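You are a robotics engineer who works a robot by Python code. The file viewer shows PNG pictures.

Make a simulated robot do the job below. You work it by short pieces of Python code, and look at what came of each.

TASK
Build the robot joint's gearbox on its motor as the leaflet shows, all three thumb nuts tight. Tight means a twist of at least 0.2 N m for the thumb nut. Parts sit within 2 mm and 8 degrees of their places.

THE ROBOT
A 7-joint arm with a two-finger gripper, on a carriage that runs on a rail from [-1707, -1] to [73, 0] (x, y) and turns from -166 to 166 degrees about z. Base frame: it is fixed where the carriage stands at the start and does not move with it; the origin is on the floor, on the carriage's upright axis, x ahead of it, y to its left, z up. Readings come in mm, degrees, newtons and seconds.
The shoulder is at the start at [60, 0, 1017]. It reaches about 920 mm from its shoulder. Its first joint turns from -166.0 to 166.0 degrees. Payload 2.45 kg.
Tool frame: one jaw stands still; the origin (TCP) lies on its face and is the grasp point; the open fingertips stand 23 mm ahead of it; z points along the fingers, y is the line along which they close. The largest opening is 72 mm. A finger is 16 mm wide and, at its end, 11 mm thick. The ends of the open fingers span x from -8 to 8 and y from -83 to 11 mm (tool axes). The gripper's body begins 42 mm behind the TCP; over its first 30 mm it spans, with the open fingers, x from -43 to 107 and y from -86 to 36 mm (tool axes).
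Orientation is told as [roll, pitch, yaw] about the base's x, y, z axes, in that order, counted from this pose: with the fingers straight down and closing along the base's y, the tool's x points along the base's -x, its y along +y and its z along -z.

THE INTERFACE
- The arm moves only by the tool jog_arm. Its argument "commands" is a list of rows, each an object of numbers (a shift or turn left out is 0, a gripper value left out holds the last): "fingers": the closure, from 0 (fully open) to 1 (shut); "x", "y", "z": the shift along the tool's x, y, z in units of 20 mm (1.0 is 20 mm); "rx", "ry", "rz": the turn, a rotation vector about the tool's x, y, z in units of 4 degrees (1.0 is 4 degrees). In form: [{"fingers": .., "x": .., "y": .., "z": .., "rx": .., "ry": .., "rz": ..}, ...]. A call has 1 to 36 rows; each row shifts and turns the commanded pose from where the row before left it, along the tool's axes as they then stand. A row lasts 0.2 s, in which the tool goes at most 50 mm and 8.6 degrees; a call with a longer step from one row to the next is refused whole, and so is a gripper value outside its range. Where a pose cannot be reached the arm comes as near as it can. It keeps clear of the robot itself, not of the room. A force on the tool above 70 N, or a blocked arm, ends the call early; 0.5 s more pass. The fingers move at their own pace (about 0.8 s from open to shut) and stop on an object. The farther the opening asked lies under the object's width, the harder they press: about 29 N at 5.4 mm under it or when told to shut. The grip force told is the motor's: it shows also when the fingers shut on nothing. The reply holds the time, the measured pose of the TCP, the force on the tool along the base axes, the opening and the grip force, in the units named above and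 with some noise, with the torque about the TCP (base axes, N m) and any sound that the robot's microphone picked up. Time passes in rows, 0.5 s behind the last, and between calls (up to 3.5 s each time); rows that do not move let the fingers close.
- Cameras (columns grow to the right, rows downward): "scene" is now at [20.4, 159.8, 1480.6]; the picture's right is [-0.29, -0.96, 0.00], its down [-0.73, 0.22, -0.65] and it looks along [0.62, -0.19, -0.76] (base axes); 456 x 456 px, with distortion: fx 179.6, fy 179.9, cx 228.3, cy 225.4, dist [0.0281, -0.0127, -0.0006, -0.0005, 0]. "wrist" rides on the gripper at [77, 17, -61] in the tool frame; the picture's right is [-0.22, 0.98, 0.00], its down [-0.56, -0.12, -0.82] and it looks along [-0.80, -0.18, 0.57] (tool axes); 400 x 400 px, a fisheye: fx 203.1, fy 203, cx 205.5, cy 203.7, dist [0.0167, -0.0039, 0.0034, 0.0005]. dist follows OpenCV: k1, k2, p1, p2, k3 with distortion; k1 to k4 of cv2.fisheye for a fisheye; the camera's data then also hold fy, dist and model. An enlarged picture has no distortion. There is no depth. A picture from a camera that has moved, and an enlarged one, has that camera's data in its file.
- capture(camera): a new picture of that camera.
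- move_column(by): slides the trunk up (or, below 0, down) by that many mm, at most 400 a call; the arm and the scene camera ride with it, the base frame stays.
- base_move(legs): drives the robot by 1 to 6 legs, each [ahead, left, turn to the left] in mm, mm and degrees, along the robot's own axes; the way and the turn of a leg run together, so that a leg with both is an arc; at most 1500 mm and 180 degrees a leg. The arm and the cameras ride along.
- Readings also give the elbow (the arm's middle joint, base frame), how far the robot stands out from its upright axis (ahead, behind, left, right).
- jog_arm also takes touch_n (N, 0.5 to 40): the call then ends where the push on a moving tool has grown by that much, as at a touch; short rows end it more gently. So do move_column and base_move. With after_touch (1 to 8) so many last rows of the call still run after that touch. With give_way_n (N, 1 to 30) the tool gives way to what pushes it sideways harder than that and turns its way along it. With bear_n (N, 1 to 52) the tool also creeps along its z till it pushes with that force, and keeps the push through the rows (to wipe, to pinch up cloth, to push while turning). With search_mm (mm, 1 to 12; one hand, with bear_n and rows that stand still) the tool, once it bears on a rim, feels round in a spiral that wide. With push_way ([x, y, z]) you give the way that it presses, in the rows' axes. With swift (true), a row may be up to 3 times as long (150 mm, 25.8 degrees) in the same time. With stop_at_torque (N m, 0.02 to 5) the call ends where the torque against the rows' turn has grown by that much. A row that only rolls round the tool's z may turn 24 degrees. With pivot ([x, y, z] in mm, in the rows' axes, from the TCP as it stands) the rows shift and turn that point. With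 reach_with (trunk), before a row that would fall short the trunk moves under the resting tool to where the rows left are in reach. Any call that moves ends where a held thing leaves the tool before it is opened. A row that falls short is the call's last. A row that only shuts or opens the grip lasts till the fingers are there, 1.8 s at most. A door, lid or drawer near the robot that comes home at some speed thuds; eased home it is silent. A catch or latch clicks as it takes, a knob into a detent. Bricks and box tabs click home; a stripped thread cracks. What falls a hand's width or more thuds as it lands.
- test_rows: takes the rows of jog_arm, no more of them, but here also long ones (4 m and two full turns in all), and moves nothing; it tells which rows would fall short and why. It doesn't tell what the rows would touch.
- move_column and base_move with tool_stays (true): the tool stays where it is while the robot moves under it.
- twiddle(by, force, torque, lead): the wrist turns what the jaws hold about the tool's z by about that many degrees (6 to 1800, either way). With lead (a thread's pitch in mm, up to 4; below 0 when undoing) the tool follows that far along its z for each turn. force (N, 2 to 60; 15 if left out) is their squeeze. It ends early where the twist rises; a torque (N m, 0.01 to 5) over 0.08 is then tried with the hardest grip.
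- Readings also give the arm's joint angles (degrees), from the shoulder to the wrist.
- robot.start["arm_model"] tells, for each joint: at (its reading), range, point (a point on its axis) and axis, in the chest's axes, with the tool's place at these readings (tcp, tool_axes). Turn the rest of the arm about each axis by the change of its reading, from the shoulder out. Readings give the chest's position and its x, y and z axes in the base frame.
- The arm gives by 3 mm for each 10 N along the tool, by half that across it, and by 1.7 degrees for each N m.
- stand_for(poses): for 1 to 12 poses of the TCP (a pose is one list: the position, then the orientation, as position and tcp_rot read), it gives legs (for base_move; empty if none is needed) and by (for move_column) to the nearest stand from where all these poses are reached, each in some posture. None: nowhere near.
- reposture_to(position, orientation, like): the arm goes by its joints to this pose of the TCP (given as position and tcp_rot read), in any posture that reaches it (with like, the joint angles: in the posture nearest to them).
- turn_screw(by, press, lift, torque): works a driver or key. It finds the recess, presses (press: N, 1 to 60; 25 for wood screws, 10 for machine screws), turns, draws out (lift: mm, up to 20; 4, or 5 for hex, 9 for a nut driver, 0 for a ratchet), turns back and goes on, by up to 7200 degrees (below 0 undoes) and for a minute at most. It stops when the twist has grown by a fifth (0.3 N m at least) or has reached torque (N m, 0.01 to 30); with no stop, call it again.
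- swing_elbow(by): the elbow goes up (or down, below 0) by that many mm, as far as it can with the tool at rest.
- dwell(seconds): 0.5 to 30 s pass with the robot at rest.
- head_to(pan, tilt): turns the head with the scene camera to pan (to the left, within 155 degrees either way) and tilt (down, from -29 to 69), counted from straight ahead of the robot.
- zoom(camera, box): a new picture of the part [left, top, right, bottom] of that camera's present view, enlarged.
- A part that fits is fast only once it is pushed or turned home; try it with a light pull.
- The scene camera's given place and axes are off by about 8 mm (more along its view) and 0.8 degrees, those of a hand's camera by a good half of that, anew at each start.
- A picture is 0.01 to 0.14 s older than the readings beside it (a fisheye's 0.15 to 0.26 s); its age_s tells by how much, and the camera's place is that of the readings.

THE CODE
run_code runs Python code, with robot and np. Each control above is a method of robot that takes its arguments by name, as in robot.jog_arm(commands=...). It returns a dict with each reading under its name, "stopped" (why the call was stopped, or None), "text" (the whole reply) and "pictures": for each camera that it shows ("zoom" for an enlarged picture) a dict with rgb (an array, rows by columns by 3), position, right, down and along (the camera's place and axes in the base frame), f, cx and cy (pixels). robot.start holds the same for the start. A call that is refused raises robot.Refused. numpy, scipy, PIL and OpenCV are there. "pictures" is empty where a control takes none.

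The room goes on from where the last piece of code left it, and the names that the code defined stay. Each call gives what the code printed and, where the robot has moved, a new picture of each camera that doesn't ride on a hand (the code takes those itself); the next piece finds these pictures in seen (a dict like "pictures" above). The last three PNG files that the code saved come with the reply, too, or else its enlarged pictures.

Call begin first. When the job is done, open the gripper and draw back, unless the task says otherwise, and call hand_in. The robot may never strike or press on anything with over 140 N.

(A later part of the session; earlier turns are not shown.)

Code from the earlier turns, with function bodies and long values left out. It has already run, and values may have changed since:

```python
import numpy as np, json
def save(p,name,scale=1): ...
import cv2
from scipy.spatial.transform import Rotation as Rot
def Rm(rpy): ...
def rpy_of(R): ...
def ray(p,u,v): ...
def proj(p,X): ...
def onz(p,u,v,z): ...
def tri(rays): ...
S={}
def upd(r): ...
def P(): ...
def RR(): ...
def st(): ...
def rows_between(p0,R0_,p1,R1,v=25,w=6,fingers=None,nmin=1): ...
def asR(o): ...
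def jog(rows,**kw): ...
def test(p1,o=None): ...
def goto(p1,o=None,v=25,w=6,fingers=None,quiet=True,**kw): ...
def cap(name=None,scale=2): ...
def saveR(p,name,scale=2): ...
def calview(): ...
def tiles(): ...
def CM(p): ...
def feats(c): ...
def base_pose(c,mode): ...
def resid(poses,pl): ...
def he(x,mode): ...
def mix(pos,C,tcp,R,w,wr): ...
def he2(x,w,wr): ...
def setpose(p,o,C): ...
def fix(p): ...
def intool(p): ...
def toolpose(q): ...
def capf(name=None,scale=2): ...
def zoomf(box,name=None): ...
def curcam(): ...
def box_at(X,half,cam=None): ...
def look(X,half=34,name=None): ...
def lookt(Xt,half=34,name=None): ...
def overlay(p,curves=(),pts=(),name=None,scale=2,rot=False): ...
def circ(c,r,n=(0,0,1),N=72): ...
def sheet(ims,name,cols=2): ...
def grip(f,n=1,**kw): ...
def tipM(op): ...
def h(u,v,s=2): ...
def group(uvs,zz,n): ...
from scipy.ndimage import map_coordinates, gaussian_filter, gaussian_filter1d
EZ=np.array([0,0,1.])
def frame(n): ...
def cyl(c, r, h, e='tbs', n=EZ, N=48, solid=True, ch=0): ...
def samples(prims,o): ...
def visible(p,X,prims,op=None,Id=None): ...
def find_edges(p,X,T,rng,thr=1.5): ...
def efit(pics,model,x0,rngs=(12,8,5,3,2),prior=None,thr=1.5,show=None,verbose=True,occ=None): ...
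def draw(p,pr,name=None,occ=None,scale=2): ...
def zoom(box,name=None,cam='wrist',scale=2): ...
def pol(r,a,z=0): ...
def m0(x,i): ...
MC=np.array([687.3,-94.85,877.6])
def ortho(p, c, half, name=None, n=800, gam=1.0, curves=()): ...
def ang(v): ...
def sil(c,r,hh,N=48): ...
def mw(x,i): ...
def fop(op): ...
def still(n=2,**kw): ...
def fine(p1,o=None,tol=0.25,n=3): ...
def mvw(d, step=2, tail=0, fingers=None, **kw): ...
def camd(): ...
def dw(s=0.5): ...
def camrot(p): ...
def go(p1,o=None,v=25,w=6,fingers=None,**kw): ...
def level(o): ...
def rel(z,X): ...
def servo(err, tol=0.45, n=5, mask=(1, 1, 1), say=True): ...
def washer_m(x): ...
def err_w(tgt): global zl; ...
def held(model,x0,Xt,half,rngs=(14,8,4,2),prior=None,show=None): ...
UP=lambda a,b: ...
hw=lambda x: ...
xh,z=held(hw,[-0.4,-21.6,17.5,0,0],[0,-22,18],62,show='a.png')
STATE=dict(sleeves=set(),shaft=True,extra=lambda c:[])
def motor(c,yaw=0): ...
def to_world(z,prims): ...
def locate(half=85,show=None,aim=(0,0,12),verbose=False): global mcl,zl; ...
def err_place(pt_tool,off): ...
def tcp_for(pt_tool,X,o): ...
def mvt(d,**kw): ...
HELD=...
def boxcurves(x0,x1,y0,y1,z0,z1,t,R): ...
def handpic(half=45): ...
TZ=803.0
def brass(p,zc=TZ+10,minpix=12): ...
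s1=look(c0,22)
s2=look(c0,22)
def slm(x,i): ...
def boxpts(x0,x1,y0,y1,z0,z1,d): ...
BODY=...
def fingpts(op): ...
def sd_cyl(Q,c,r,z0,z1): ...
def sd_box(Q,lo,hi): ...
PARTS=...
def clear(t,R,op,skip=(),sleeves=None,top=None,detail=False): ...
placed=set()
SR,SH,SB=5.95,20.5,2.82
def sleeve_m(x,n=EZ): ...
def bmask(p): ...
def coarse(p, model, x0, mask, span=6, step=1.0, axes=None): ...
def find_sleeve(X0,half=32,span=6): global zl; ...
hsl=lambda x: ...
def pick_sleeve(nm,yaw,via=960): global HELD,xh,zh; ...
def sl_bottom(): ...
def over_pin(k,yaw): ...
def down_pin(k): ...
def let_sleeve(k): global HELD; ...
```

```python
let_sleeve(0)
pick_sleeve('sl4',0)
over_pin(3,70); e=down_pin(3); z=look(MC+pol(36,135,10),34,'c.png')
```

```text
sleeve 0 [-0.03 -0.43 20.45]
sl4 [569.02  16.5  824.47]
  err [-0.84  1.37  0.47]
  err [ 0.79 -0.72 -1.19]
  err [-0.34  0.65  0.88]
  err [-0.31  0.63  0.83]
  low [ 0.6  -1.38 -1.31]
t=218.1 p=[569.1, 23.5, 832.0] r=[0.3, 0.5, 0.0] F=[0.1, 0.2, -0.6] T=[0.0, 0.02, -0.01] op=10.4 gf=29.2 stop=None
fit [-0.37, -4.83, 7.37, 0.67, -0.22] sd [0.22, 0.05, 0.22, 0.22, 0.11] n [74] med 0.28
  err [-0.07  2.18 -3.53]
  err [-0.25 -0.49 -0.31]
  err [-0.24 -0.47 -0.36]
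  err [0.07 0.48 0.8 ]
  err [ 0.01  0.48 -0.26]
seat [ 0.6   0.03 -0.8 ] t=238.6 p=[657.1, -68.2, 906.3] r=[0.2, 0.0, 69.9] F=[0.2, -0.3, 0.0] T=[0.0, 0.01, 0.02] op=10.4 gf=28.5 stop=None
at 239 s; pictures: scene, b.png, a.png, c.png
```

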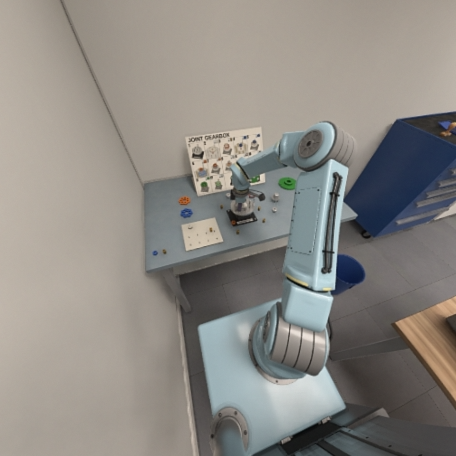

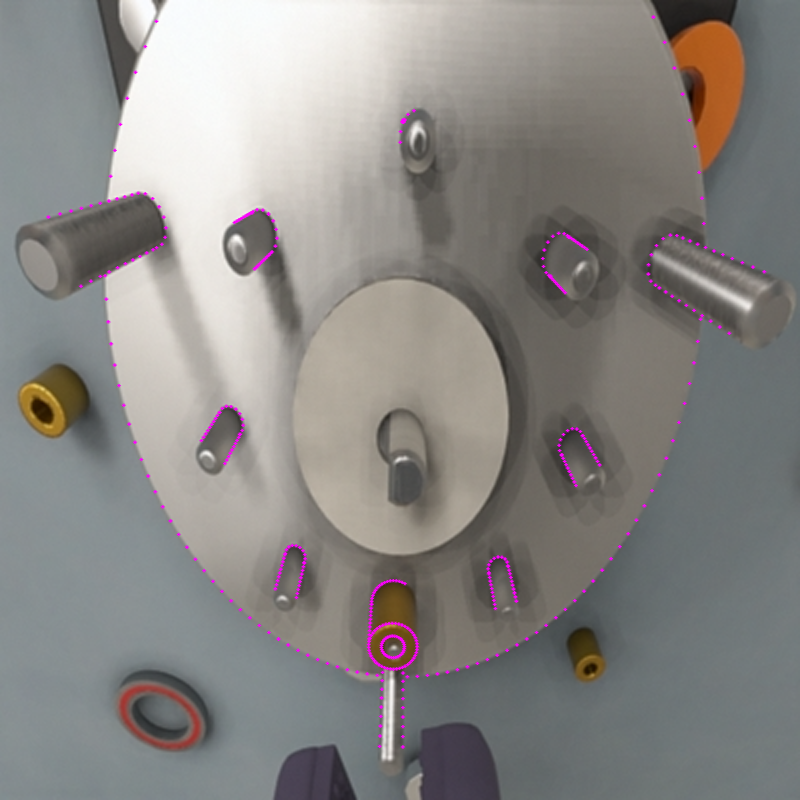

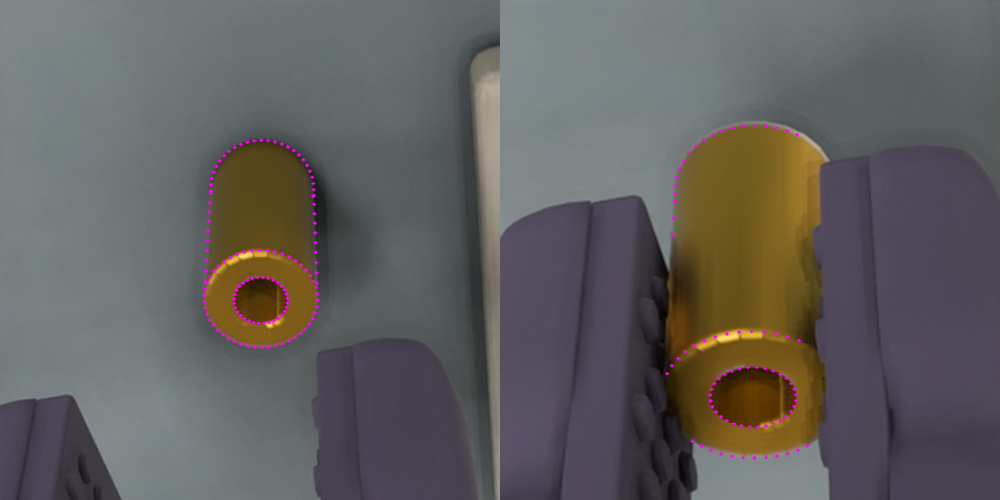

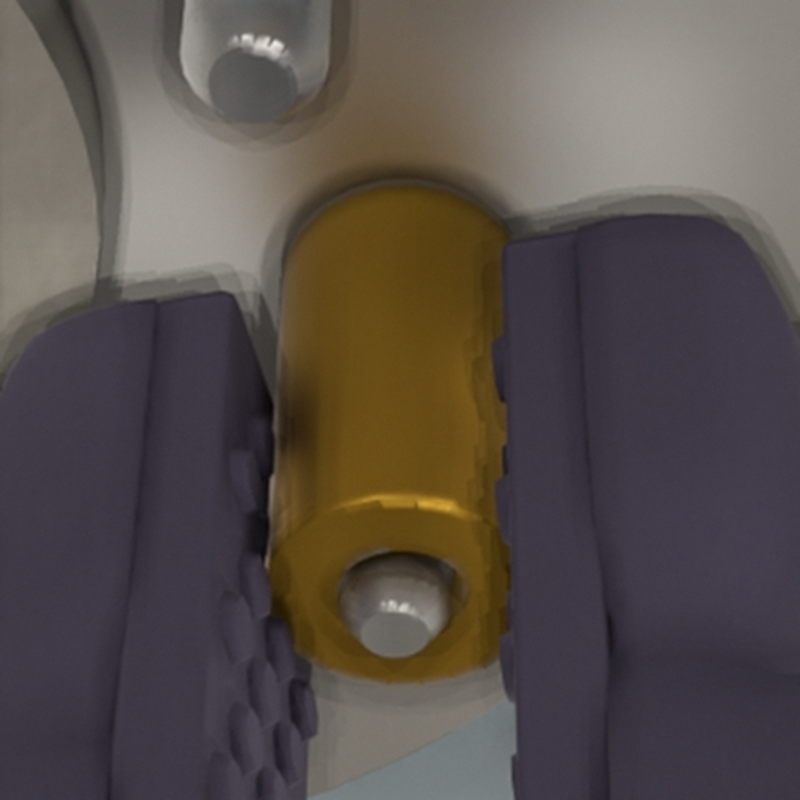

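```python
let_sleeve(3)
def do_sleeve(nm,py,k,yaw):
    pick_sleeve(nm,py)
    over_pin(k,yaw); e=down_pin(k)
    if abs(e[2])>1.8: look(MC+pol(36,45*k,15),34,'c.png'); raise RuntimeError('not seated')
    let_sleeve(k)
do_sleeve('sl3',-20,5,-70)
do_sleeve('slT',0,1,-45)
```

```text
sleeve 3 [ 1.16  1.17 17.94]
sl3 [588.33 -39.   823.75]
  err [-0.12  1.22  1.33]
  err [ 0.67 -0.1  -0.05]
  low [ 0.33 -1.72 -0.57]
t=258.6 p=[590.8, -33.0, 831.3] r=[-0.3, -0.2, -20.0] F=[-0.3, 0.4, -0.4] T=[-0.01, 0.02, 0.0] op=9.8 gf=29.4 stop=None
fit [-0.93, -4.68, 7.77, -0.31, -0.3] sd [0.14, 0.04, 0.14, 0.15, 0.11] n [72] med 0.16
  err [ 0.78 -0.7  -3.76]
  err [-0.23 -0.41  0.34]
  err [0.1  0.52 0.27]
  err [ 0.07  0.5  -0.68]
  err [0.13 0.51 0.41]
seat [ 0.04  0.06 -0.74] t=278.7 p=[666.2, -118.8, 906.5] r=[0.4, -0.3, -69.7] F=[-0.5, -0.1, -0.2] T=[0.0, -0.03, -0.01] op=9.8 gf=29.5 stop=None
sleeve 5 [-0.19 -0.72 19.72]
slT [630.88  79.64 831.33]
  err [ 0.49  0.61 -0.08]
  err [-0.22  0.19  0.9 ]
  low [-0.85 -1.11  0.  ]
t=296.0 p=[632.1, 86.8, 839.5] r=[0.4, 0.1, 0.1] F=[0.3, 0.1, -0.6] T=[-0.04, 0.01, 0.03] op=10.7 gf=28.4 stop=None
fit [-0.16, -4.72, 8.05, -0.3, 0.09] sd [0.15, 0.04, 0.15, 0.16, 0.12] n [77] med 0.3
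  err [ 1.25 -0.8  -3.93]
  err [-0.41  0.62 -0.92]
  err [-0.03  0.01  0.68]
seat [ 0.19 -0.33 -0.49] t=314.6 p=[717.7, -66.1, 906.8] r=[-0.1, 0.1, -45.1] F=[-1.1, 0.7, -0.1] T=[-0.05, 0.0, 0.0] op=10.0 gf=28.9 stop=None
sleeve 1 [-0.35 -0.05 20.68]
at 319 s; pictures: scene, a.png, b.png
```

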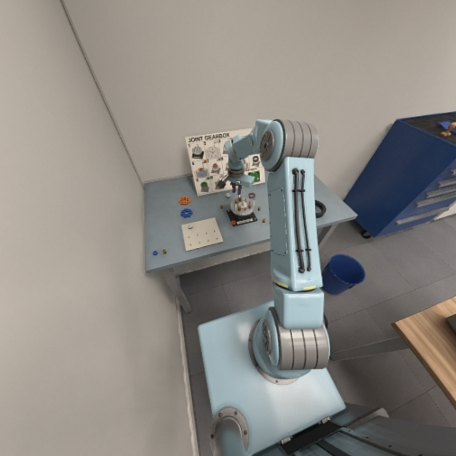

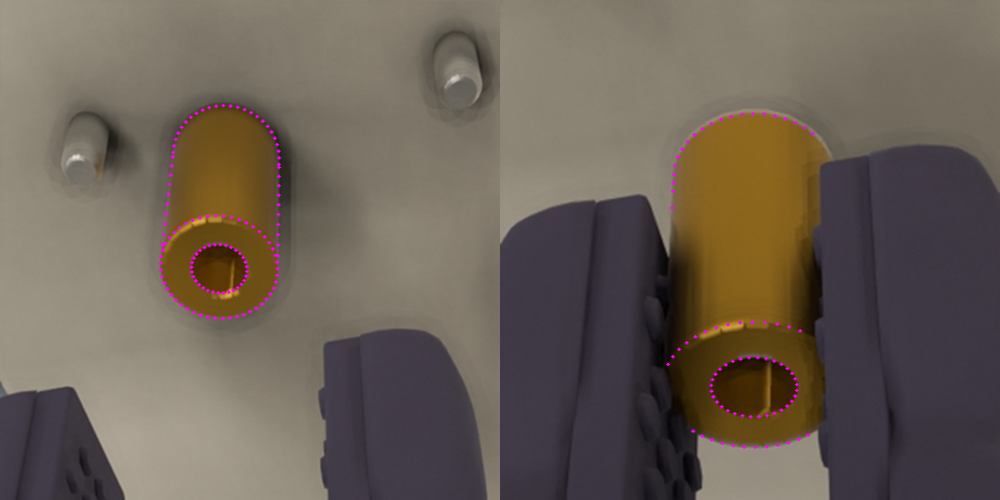

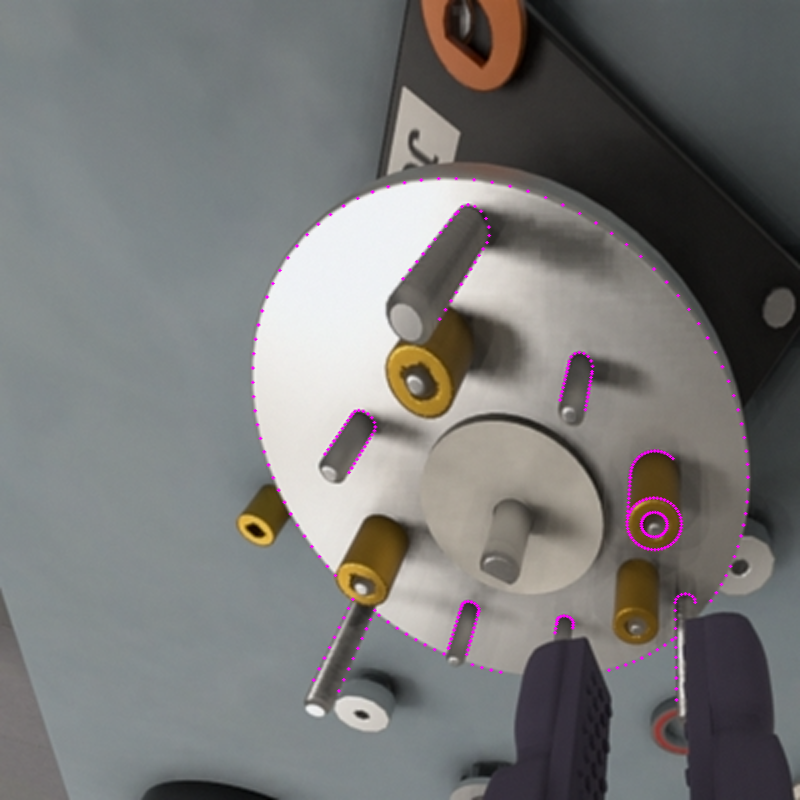

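```python
do_sleeve('sl7',45,7,45)
go([700,-175,975],[0,0,90]); X=find_sleeve([702.5,-197.5,TZ+21],30,9); print(X); draw(zl,sleeve_m(X),'c.png'); PARTS['sl6']=(list(X[:2]),6,21)
for yaw in(75,90,105,120):
    R=Rm([0,0,yaw]);t=tcp_for([-0.4,-6.5,8],X,R);print(yaw,clear(t,R,22,skip=('sl6',)))
```

```text
sl7 [ 617.66 -186.5   824.88]
  err [-0.39  0.06 -0.01]
  low [-0.27 -1.06 -1.05]
t=331.1 p=[611.6, -181.7, 833.1] r=[0.0, 0.0, 45.1] F=[0.5, 0.3, 0.5] T=[-0.03, -0.03, 0.04] op=10.9 gf=29.1 stop=None
fit [-1.69, -4.98, 8.23, -0.03, -0.47] sd [0.13, 0.04, 0.13, 0.15, 0.13] n [88] med 0.18
  err [ 1.77  0.68 -3.6 ]
  err [-0.43  0.37 -0.55]
  err [ 0.29 -0.98  0.47]
  err [-0.46  0.45  0.54]
  err [-0.43  0.38  0.51]
seat [ 0.27  0.2  -0.67] t=347.8 p=[708.0, -118.0, 906.2] r=[-0.1, 0.1, 45.1] F=[-0.3, 0.8, 0.9] T=[-0.01, 0.03, 0.01] op=10.9 gf=28.8 stop=None
sleeve 7 [ 0.65 -0.01 20.02]
[ 702.6  -191.77  816.79]
75 {'f': (24.1, 'plate'), 'b': (7.2, 'plate')}
90 {'f': (29.7, 'plate'), 'b': (7.2, 'plate')}
105 {'f': (30.5, 'plate'), 'b': (7.2, 'plate')}
120 {'f': (24.5, 'plate'), 'b': (7.2, 'plate')}
at 355 s; pictures: scene, a.png, b.png, c.png
```

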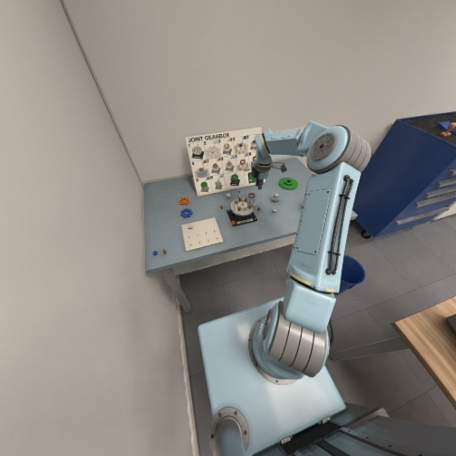

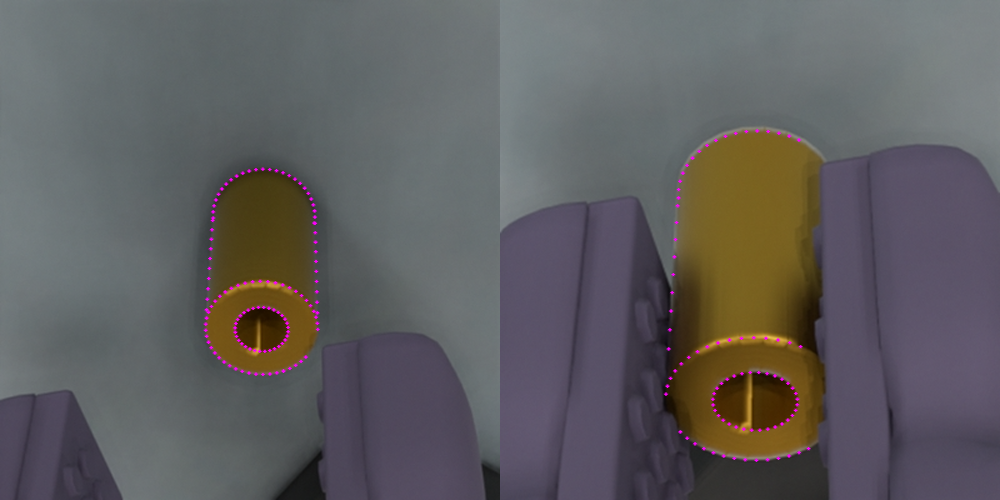

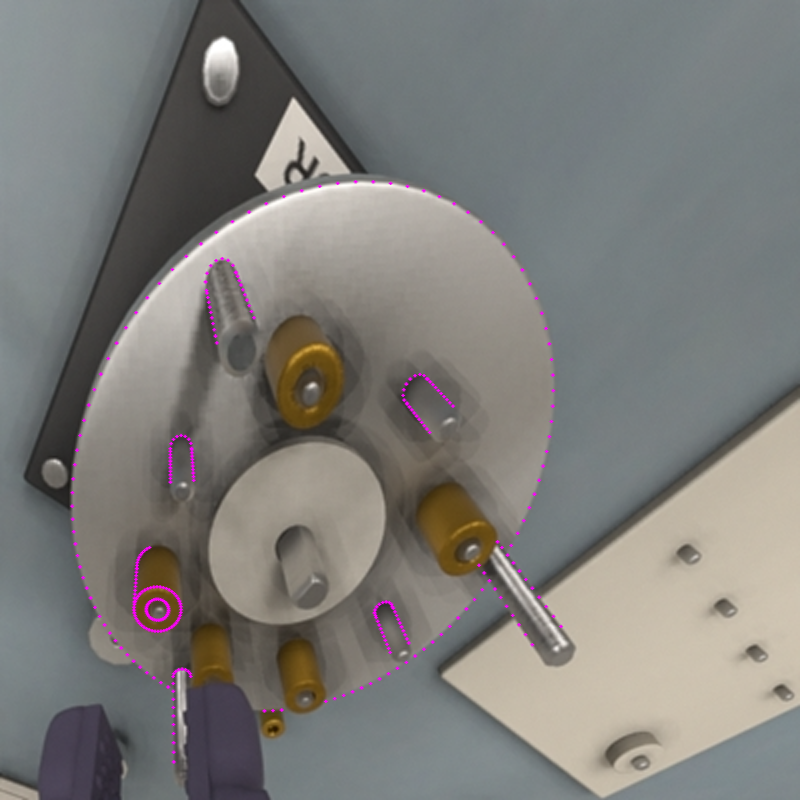

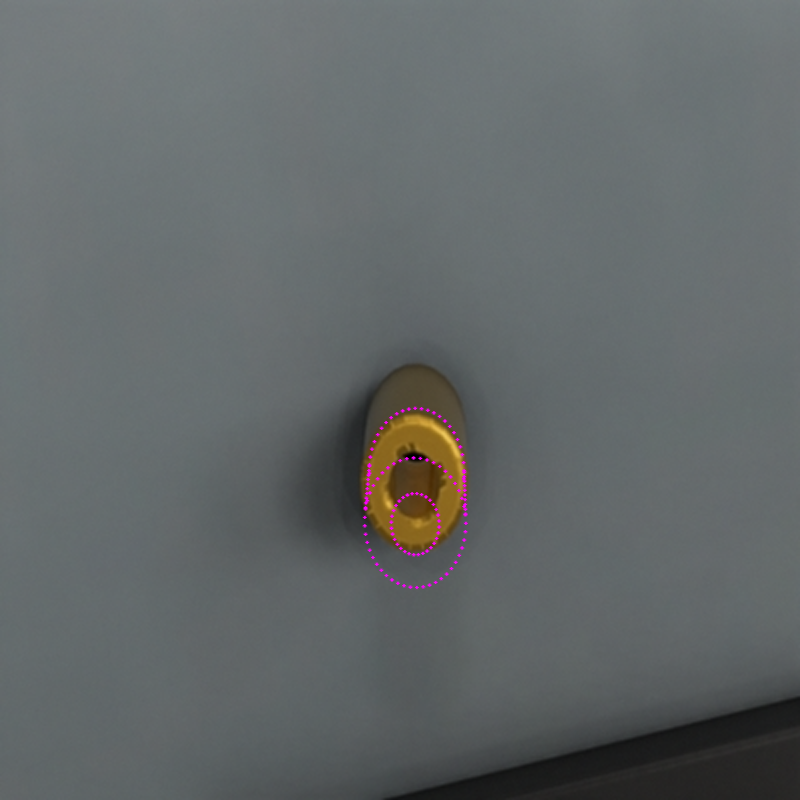

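```python
def gscore(p,X,T,sig=1.5):
    key='_gr%g'%sig
    if key not in p:
        g=np.sqrt(p['rgb'].astype(float)*255); p[key]=[(gaussian_filter(g[...,k],sig,order=(0,1)),gaussian_filter(g[...,k],sig,order=(1,0))) for k in range(3)]
    uv=np.atleast_2d(proj(p,X));t=np.atleast_2d(proj(p,X+0.05*T))-uv;t/=np.linalg.norm(t,axis=1)[:,None]+1e-12;s=0
    for gx,gy in p[key]:
        a=map_coordinates(gx,[uv[:,1],uv[:,0]],order=1);b=map_coordinates(gy,[uv[:,1],uv[:,0]],order=1);s=s+(-t[:,1]*a+t[:,0]*b)**2
    return np.mean(s**0.25)
def coarse(p,model,x0,mask=None,span=6,step=0.5,axes=None):
    pr=model(x0);X,T,Id=samples(pr,p['position']);v=visible(p,X,pr,Id=Id);X=X[v];T=T[v];best=(-1,None)
    a1,a2=axes if axes is not None else (np.array([1.,0,0]),np.array([0,1.,0]))
    for a in np.arange(-span,span+.01,step):
        for b in np.arange(-span,span+.01,step):
            d=a*a1+b*a2;s=gscore(p,X+d,T,2.0)
            if s>best[0]: best=(s,d)
    x=np.array(x0,float);x[:3]+=best[1];return x
def find_sleeve(X0,half=32,span=6):
    global zl
    zl=look(np.array(X0)-[0,0,8],half);x0=coarse(zl,sleeve_m,X0,None,span)
    return efit([zl],sleeve_m,x0,rngs=(6,4,3,2),prior=[5,5,1.0],verbose=False)
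print(onz(zl,*h(414,482),824))
X=find_sleeve([702.5,-197.5,TZ+21],30,9); print(X); draw(zl,sleeve_m(X),'c.png',scale=1.25); PARTS['sl6']=(list(X[:2]),6,21)
for yaw in(75,90,105,120):
    R=Rm([0,0,yaw]);t=tcp_for([-0.4,-6.5,8],X,R);print(yaw,[clear(t+[0,0,dz],R,22,skip=('sl6',))['b'] for dz in(0,15,30,45)])
```

```text
[ 701.37 -197.13  824.  ]
[ 701.59 -196.48  822.18]
75 [(12.4, 'plate'), (15.6, 'plate'), (18.1, 'stud2'), (21.5, 'stud2')]
90 [(12.6, 'plate'), (19.7, 'stud2'), (19.7, 'stud2'), (22.9, 'stud2')]
105 [(12.8, 'plate'), (21.3, 'stud2'), (21.3, 'stud2'), (24.2, 'stud2')]
120 [(13.0, 'plate'), (16.1, 'plate'), (22.8, 'stud2'), (25.6, 'stud2')]
at 355 s; pictures: c.png
```

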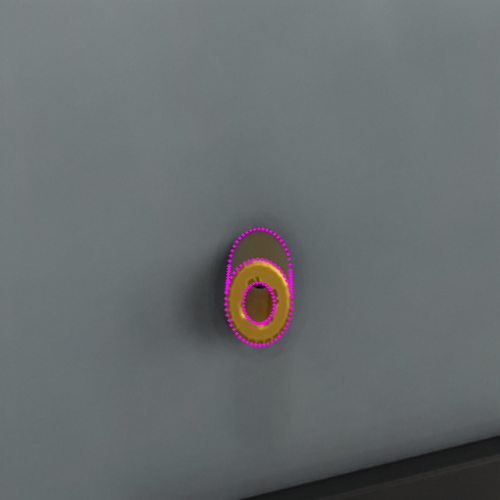

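```python
_go=go
def go(p1,o=None,v=25,w=6,fingers=None,**kw):
    # downward moves near the work run with a touch limit
    if p1[2]<P()[2]-3 and p1[2]<950 and 'touch_n' not in kw:
        r=_go(p1,o,min(v,10),w,fingers,touch_n=8,**kw)
    else: r=_go(p1,o,v,w,fingers,**kw)
    if r['stopped']: raise RuntimeError('stopped: '+r['stopped']+' '+st())
    return r
do_sleeve('sl6',90,6,0)
go([780,0,975],[0,0,-105]); X=find_sleeve([774,-14,TZ+21],30,9); print(X,S['joint angles']); draw(zl,sleeve_m(X),'c.png',scale=1.25); PARTS['sl2']=(list(X[:2]),6,21)
for yaw in(-90,-105,-120,-135):
    R=Rm([0,0,yaw]);t=tcp_for([-0.4,-6.5,8],X,R);print(yaw,[clear(t+[0,0,dz],R,22,skip=('sl2',))['b'] for dz in(0,15,30,45)])
```

```text
sl6 [ 702.7  -196.25  823.43]
  err [1.06 0.27 0.5 ]
  err [0.05 0.58 0.37]
  low [ 1.51  0.21 -0.26]
t=370.3 p=[696.3, -197.3, 832.4] r=[-0.1, -0.1, 90.2] F=[0.3, -0.2, -0.2] T=[-0.01, 0.03, 0.02] op=10.6 gf=29.3 stop=None
fit [-1.18, -4.97, 8.34, -0.14, -0.43] sd [0.13, 0.04, 0.12, 0.14, 0.13] n [79] med 0.18
  err [ 1.56  0.06 -4.26]
  err [0.31 0.4  0.36]
  err [ 0.01 -0.58  0.36]
  err [ 0.02 -0.59  0.34]
  err [ 0.25  0.37 -0.67]
seat [ 0.18  0.08 -0.87] t=389.6 p=[686.2, -124.8, 906.8] r=[0.1, 0.0, 0.0] F=[0.0, 0.4, -0.1] T=[0.03, -0.01, -0.01] op=10.6 gf=29.5 stop=None
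sleeve 6 [ 0.21 -0.43 20.38]
[774.09 -14.34 821.46] [-0.6, 50.2, -1.2, 62.8, -21.6, 79.3, 81.9]
-90 [(-1.3, 'plate'), (8.9, 'plate'), (18.4, 'pin2'), (24.5, 'pin2')]
-105 [(18.1, 'plate'), (20.1, 'plate'), (29.9, 'plate'), (40.5, 'stud1')]
-120 [(22.6, 'plate'), (32.2, 'plate'), (39.1, 'plate'), (42.3, 'stud0')]
-135 [(21.4, 'plate'), (32.2, 'plate'), (39.1, 'stud0'), (40.6, 'stud0')]
at 398 s; pictures: scene, a.png, b.png, c.png
```

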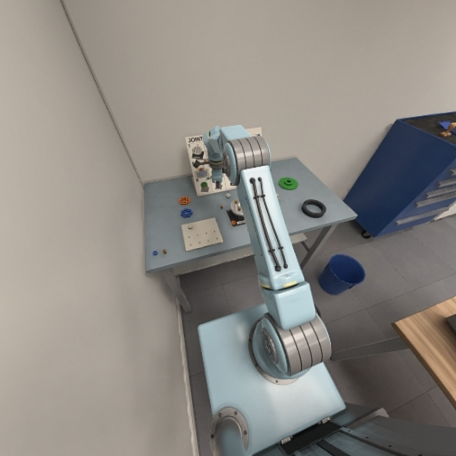

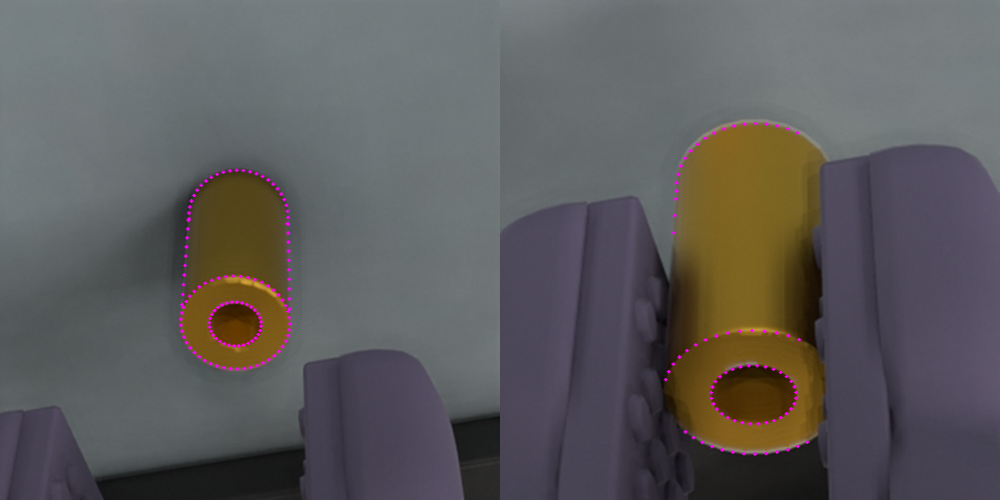

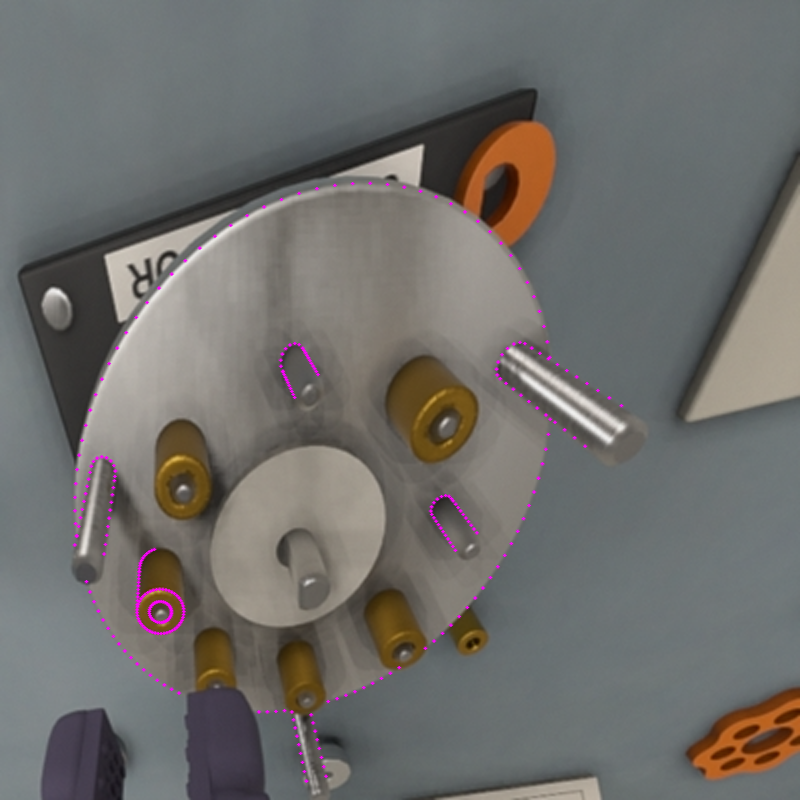

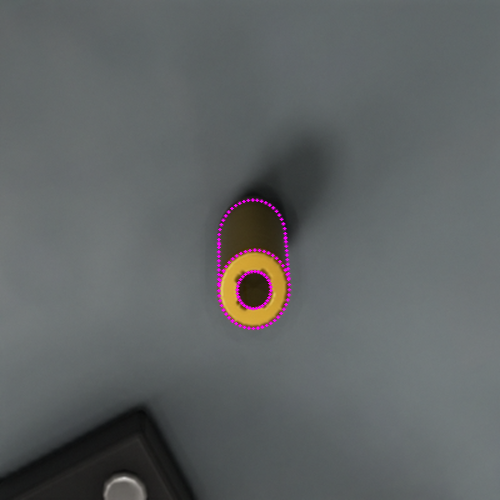

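```python
do_sleeve('sl2',-120,4,-90)
go([650,0,980],[0,0,0]); go([560,200,930],[0,0,60]); print(st(),S['joint angles'],S['elbow']); W1=capf('c.png')
```

```text
sl2 [774.77 -13.64 823.18]
  err [0.53 0.22 0.34]
  low [-0.64  1.36  0.16]
t=413.2 p=[780.4, -15.4, 833.3] r=[-0.3, 0.5, -119.8] F=[-0.3, 0.6, -0.8] T=[0.0, 0.0, -0.02] op=11.1 gf=28.8 stop=None
fit [-0.55, -5.02, 7.65, 0.36, -0.36] sd [0.11, 0.03, 0.11, 0.12, 0.13] n [87] med 0.17
  err [ 0.87  0.78 -3.64]
  err [-0.36  0.08 -0.64]
seat [-0.31 -0.11 -0.98] t=430.8 p=[657.6, -94.6, 906.5] r=[-0.3, -0.2, -89.7] F=[-0.8, -0.9, -0.3] T=[0.03, 0.01, 0.0] op=11.1 gf=29.2 stop=None
sleeve 4 [-0.3  -0.25 20.73]
t=448.5 p=[557.9, 199.7, 928.8] r=[-0.3, -0.2, 59.9] F=[-0.4, 0.3, -0.1] T=[-0.01, -0.02, -0.03] op=14.9 gf=0.0 stop=None [2.6, 36.7, 38.1, 111.3, -46.2, 50.1, -18.2] [398.9, 10.8, 1325.4]
at 448 s; pictures: scene, a.png, b.png, c.png
```

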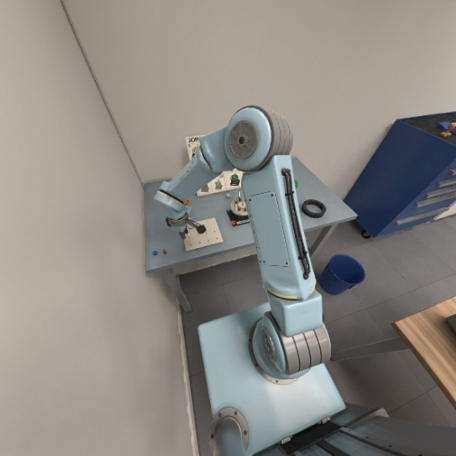

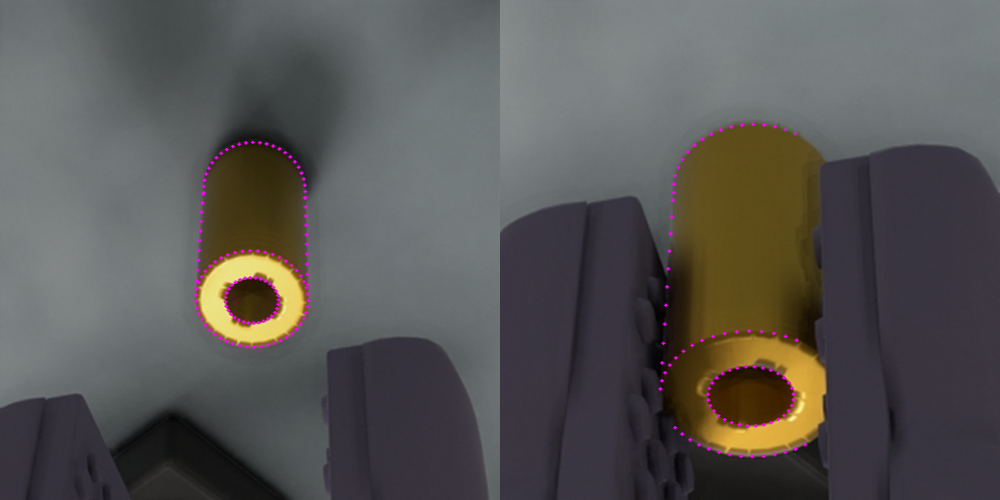

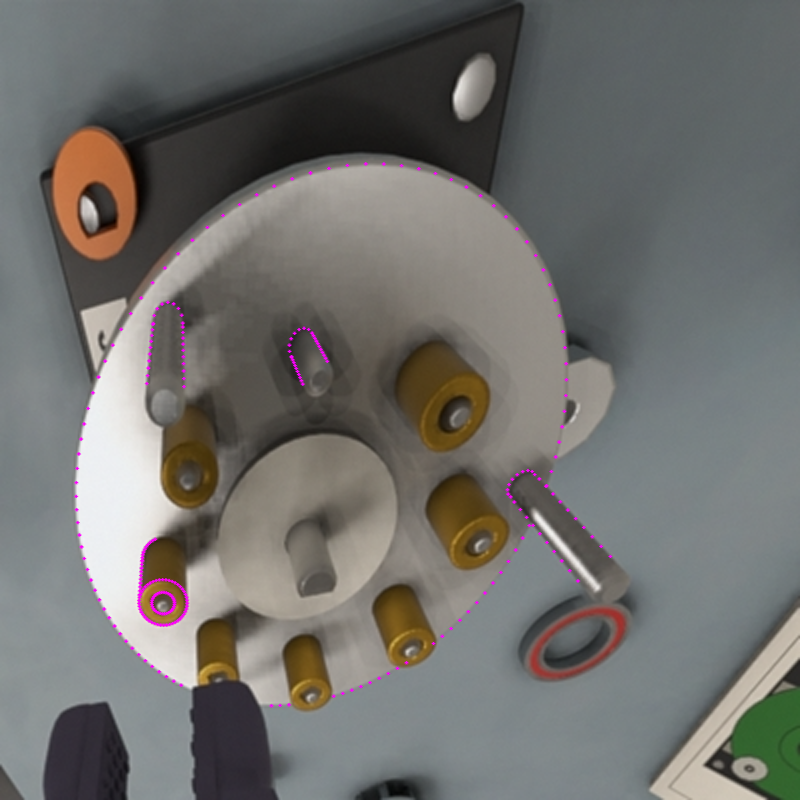

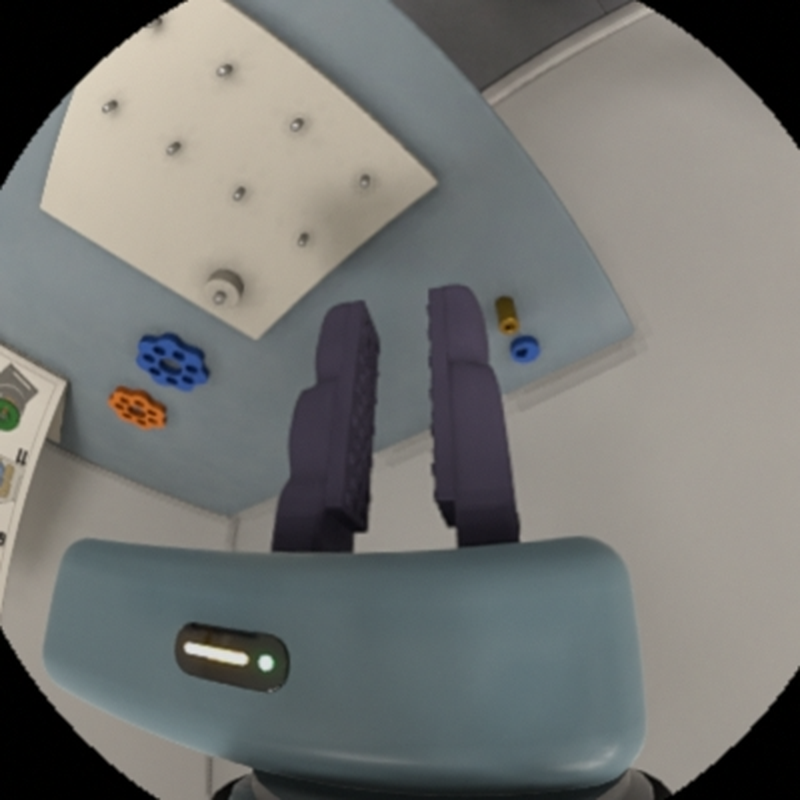

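```python
print('table edge',[onz(W1,*h(*uv),TZ) for uv in[(634,330),(520,392),(238,513)]])
print('skirting floor',[onz(W1,*h(*uv),0) for uv in[(482,92),(636,1)]])
print('sleeve',onz(W1,*h(509,326),TZ+21),'cam',onz(W1,*h(524,350),TZ+9))
AM=robot.start['arm_model']
def fk(q,chest=None,axes=None):
    chest=np.array(S['chest position']) if chest is None else chest; Ax=np.array(S['chest axes']).T if axes is None else axes
    R=np.eye(3);t=np.zeros(3);pts=[];axs=[]
    for i in range(7):
        a=np.array(AM['axis'][i]);a=a/np.linalg.norm(a);p=np.array(AM['point'][i])
        pts.append(chest+Ax@(R@p+t));axs.append(Ax@R@a)
        Ri=Rot.from_rotvec(a*np.radians(q[i]-AM['at'][i])).as_matrix();t=t+R@(p-Ri@p);R=R@Ri
    return np.array(pts),np.array(axs),chest+Ax@(R@np.array(AM['tcp'])+t),Ax@R@np.array(AM['tool_axes']).T
pts,axs,tc,Rt=fk(S['joint angles']);print(pts,axs,tc,rpy_of(Rt))
sc=robot.capture(camera='scene')['pictures']['scene']
u,v=proj(sc,pts[5]);z=zoom([u-40,v-40,u+60,v+60],cam='scene')
vd=pts[5]-z['position']
overlay(z,[circ(pts[5],60,vd),circ(pts[5],80,vd),np.array([pts[3],pts[4],pts[5],pts[6],tc]),np.array([pts[5]-80*axs[5],pts[5]+80*axs[5]])],name='a.png')
zs=look([579,299,812],40,'b.png')
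```

```text
table edge [array([518.34, 372.99, 803.  ]), array([617.56, 381.35, 803.  ]), array([1076.34,  374.93,  803.  ])]
skirting floor [array([531.02, 382.43,   0.  ]), array([102.02, 385.69,   0.  ])]
sleeve [578.68 295.66 824.  ] cam [587.21 331.57 812.  ]
[[ 130.8    -0.2   849.5 ]
 [ 130.8    -0.2  1017.9 ]
 [ 203.48   -3.49 1115.5 ]
 [ 398.31   11.29 1325.27]
 [ 469.87   76.33 1271.76]
 [ 557.29  199.17 1110.94]
 [ 557.68  199.1  1040.94]] [[ 0.    0.   -1.  ]
 [ 0.05  1.    0.  ]
 [ 0.6  -0.03  0.8 ]
 [-0.46  0.81  0.37]
 [ 0.4   0.56 -0.73]
 [-0.57  0.65 -0.5 ]
 [ 0.01 -0.   -1.  ]] [558.29 199.   929.34] [-0.3  -0.11 59.93]
at 448 s; pictures: a.png, b.png
```

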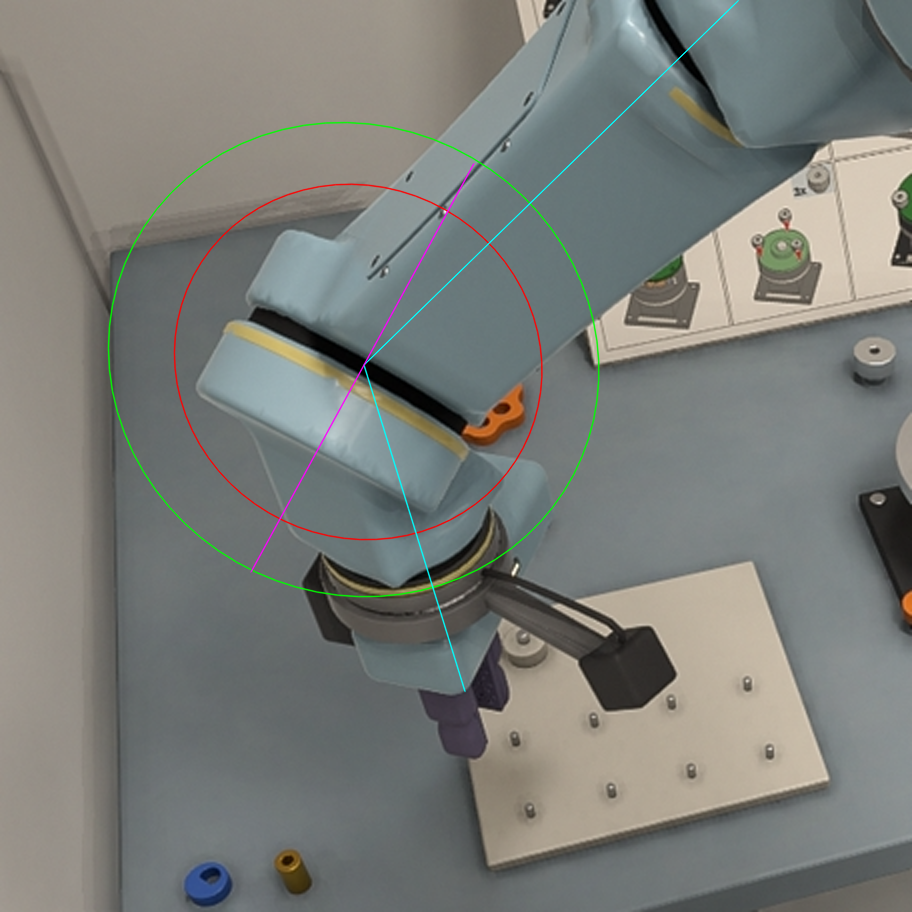

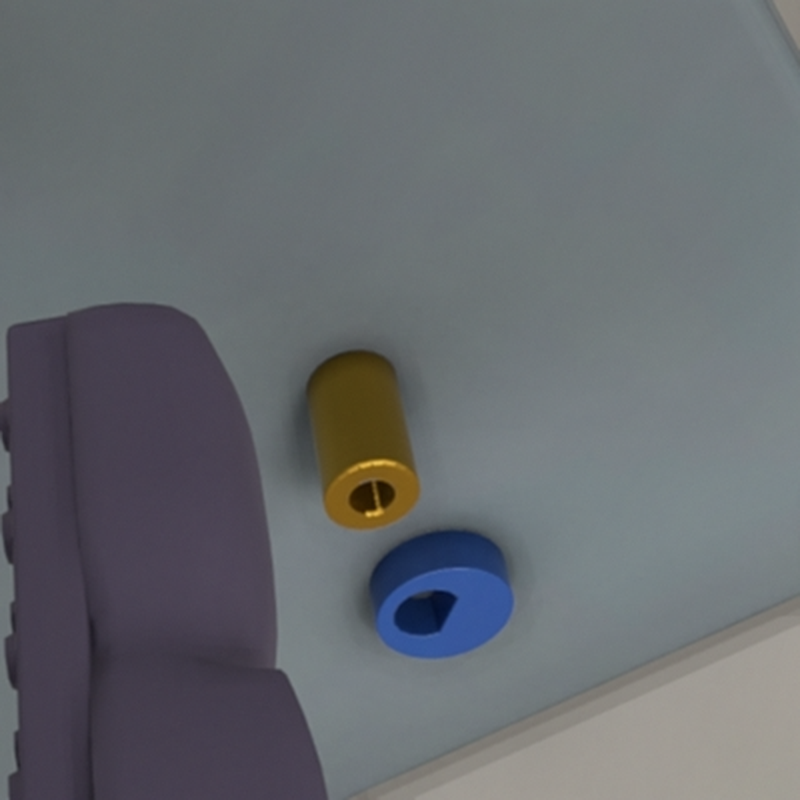

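```python
PARTS['slL']=([578.7,295.7],6,21); PARTS['bcam']=([587.2,331.6],11,9)
R=Rm([0,0,80]);t=tcp_for([-0.4,-6.5,8],[578.7,295.7,824],R);print(clear(t,R,22,skip=('slL',)),test(t,R))
pick_sleeve('slL',80,via=925); print(S['joint angles'],S['elbow'])
go([580,200,972])
over_pin(2,0); e=down_pin(2)
if abs(e[2])<1.8: let_sleeve(2)
```

```text
{'f': (18.9, 'bcam'), 'b': (28.6, 'wall')} every row is in reach
slL [578.72 297.3  824.51]
  err [-0.29  0.13  0.79]
  low [ 1.51  0.6  -1.  ]
t=466.3 p=[572.5, 299.3, 832.4] r=[-0.3, -0.3, 80.1] F=[-0.2, -0.6, 0.4] T=[-0.03, 0.0, -0.01] op=9.8 gf=29.0 stop=None
fit [-0.48, -4.68, 7.91, -0.46, -0.51] sd [0.14, 0.04, 0.13, 0.16, 0.13] n [72] med 0.19
[-9.6, 50.4, 37.2, 99.6, -55.5, 51.6, -25.8] [453.2, 75.0, 1252.5]
  err [ 2.1   0.48 -2.54]
  err [-0.62  0.31  0.15]
  err [ 0.35 -0.01  0.04]
seat [ 0.57  0.05 -0.64] t=486.2 p=[687.5, -54.5, 906.9] r=[-0.1, 0.1, -0.1] F=[-1.4, -0.8, 0.1] T=[-0.01, 0.0, -0.01] op=9.8 gf=29.3 stop=None
sleeve 2 [ 0.09 -0.46 20.42]
at 490 s; pictures: scene, a.png, b.png
```

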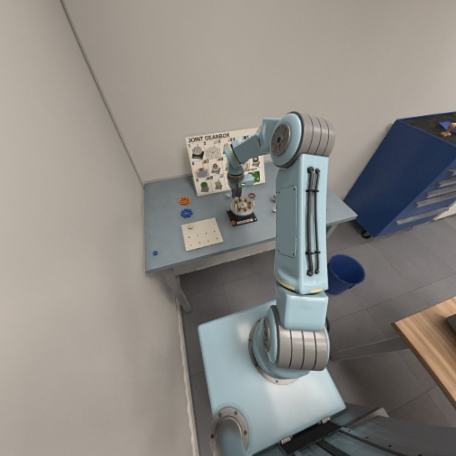

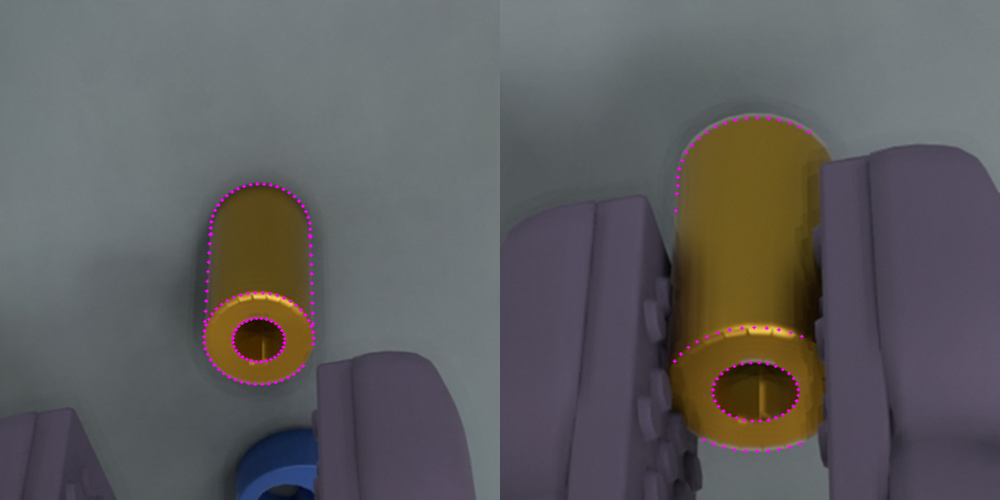

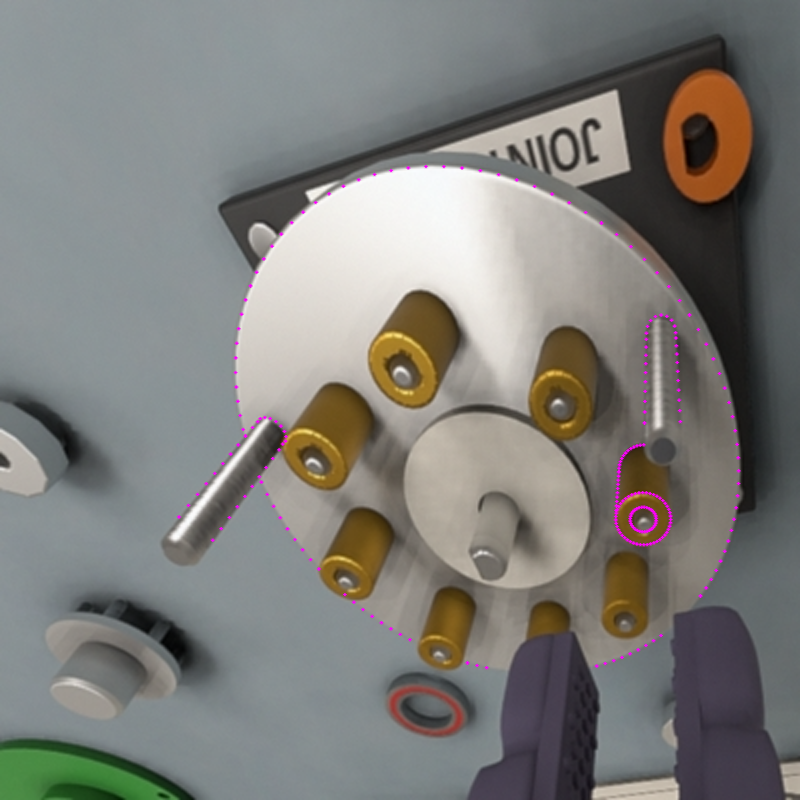

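```python
def curve(Xp,Tp): return dict(X=np.array(Xp),T=np.array(Tp))
def cam_m(c,a,sg,n=EZ,r=10.3,hh=8.0,e=2.5,rh=4.7,fl=2.7,ax=None):
    # c: centre of the outer circle on top; a: direction of the flat's normal; sg +1 blue, -1 orange
    A,B,N=frame(n); u=np.cos(np.radians(a))*A+np.sin(np.radians(a))*B; v=np.cross(N,u); hc=np.array(c)-sg*e*u
    t0=np.arccos(fl/rh); t=np.linspace(t0+0.12,2*np.pi-t0-0.12,30)[:,None]; w=np.sqrt(rh*rh-fl*fl); s=np.linspace(-w+0.5,w-0.5,16)[:,None]
    return [cyl(c,r,hh,'tbs',n=n,N=64),curve(np.r_[hc+rh*(np.cos(t)*u+np.sin(t)*v),hc+fl*u+s*v],np.r_[-np.sin(t)*u+np.cos(t)*v,np.tile(v,(16,1))])]
oB=[0,-15,90]; XB=np.array([587.2,331.6,TZ+8.5])
t=tcp_for([-0.4,-13,55],XB,oB); print(t,clear(t,Rm(oB),30),clear(tcp_for([-0.4,-11,14],XB,oB),Rm(oB),30,skip=('bcam',)))
go([580,150,960],[0,-10,60],fingers=fop(32)); go([t[0],t[1]-15,920],oB); go(t,oB); print(st(),S['joint angles'],S['stands out'])
c1=look(XB,26); ortho(c1,XB,16,'a.png',n=640,gam=0.8)
save(c1,'b.png',1.5)
```

```text
[574.2  316.98 864.52] {'f': (32.8, 'bcam'), 'b': (41.0, 'wall')} {'f': (43.7, 'wall'), 'b': (30.4, 'wall')}
t=504.0 p=[574.5, 316.8, 864.8] r=[0.0, -14.7, 90.2] F=[-0.4, 0.4, 0.1] T=[-0.02, 0.01, 0.03] op=32.0 gf=0.0 stop=None [-2.6, 52.1, 43.6, 102.5, -49.6, 37.8, -35.6] [582.0, 1987.0, 347.0, 219.0]
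at 504 s; pictures: scene, a.png, b.png
```

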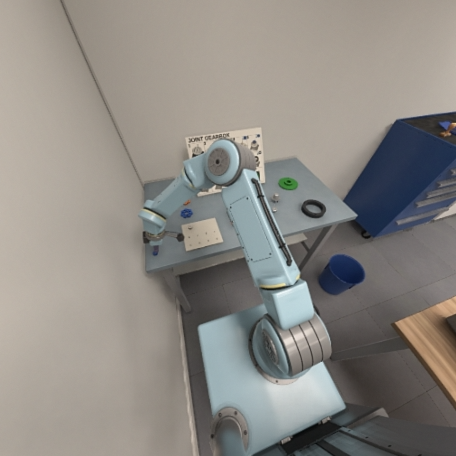

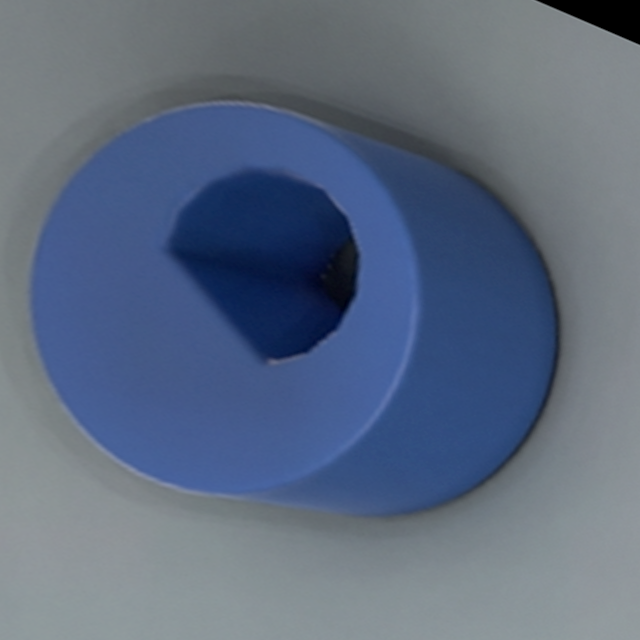

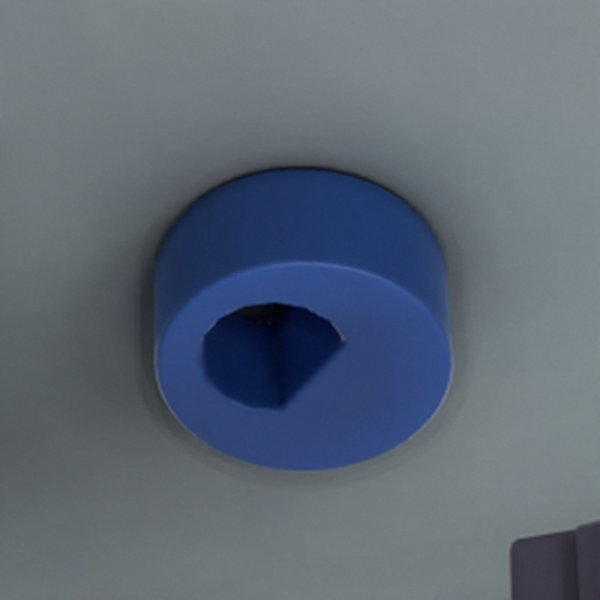

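```python
XB=np.array([588.35,336.35,811.5])
go(tcp_for([-0.4,-13,30],XB,oB),oB); print(st(),S['stands out'])
c2=look(XB,30)
def cm2(x,i): return cam_m(x[:3]+x[9:12]*(1 if i else -1),x[3],1,r=x[4],hh=x[5],e=x[6],rh=x[7],fl=x[8])
x0=np.r_[XB,131,9.8,8.3,2.5,4.8,3.1,0,0,0]
d=coarse(c2,lambda x:cm2(x,0),x0,span=4)-x0; print(d[:3]); x0[:3]+=d[:3]/2;x0[9:]=d[:3]/2
xc=efit([c1,c2],cm2,x0,rngs=(10,6,4,3,2),prior=[5,5,1,10,1,2,1,1,1,.8,.8,.5],show='a.png')
```

```text
t=506.1 p=[575.0, 329.6, 840.3] r=[0.3, -15.1, 89.7] F=[0.3, 0.2, 0.4] T=[0.01, 0.05, 0.03] op=32.0 gf=0.1 stop=None [583.0, 1987.0, 358.0, 219.0]
[0.5 1.5 0. ]
fit [588.5, 336.87, 811.65, 130.23, 9.81, 7.68, 2.37, 4.81, 3.02, 0.07, 0.34, 0.35] sd [0.42, 1.64, 1.37, 0.41, 0.17, 0.14, 0.06, 0.08, 0.06, 0.02, 0.13, 0.22] n [162, 162] med 0.33
at 506 s; pictures: scene, a.png
```

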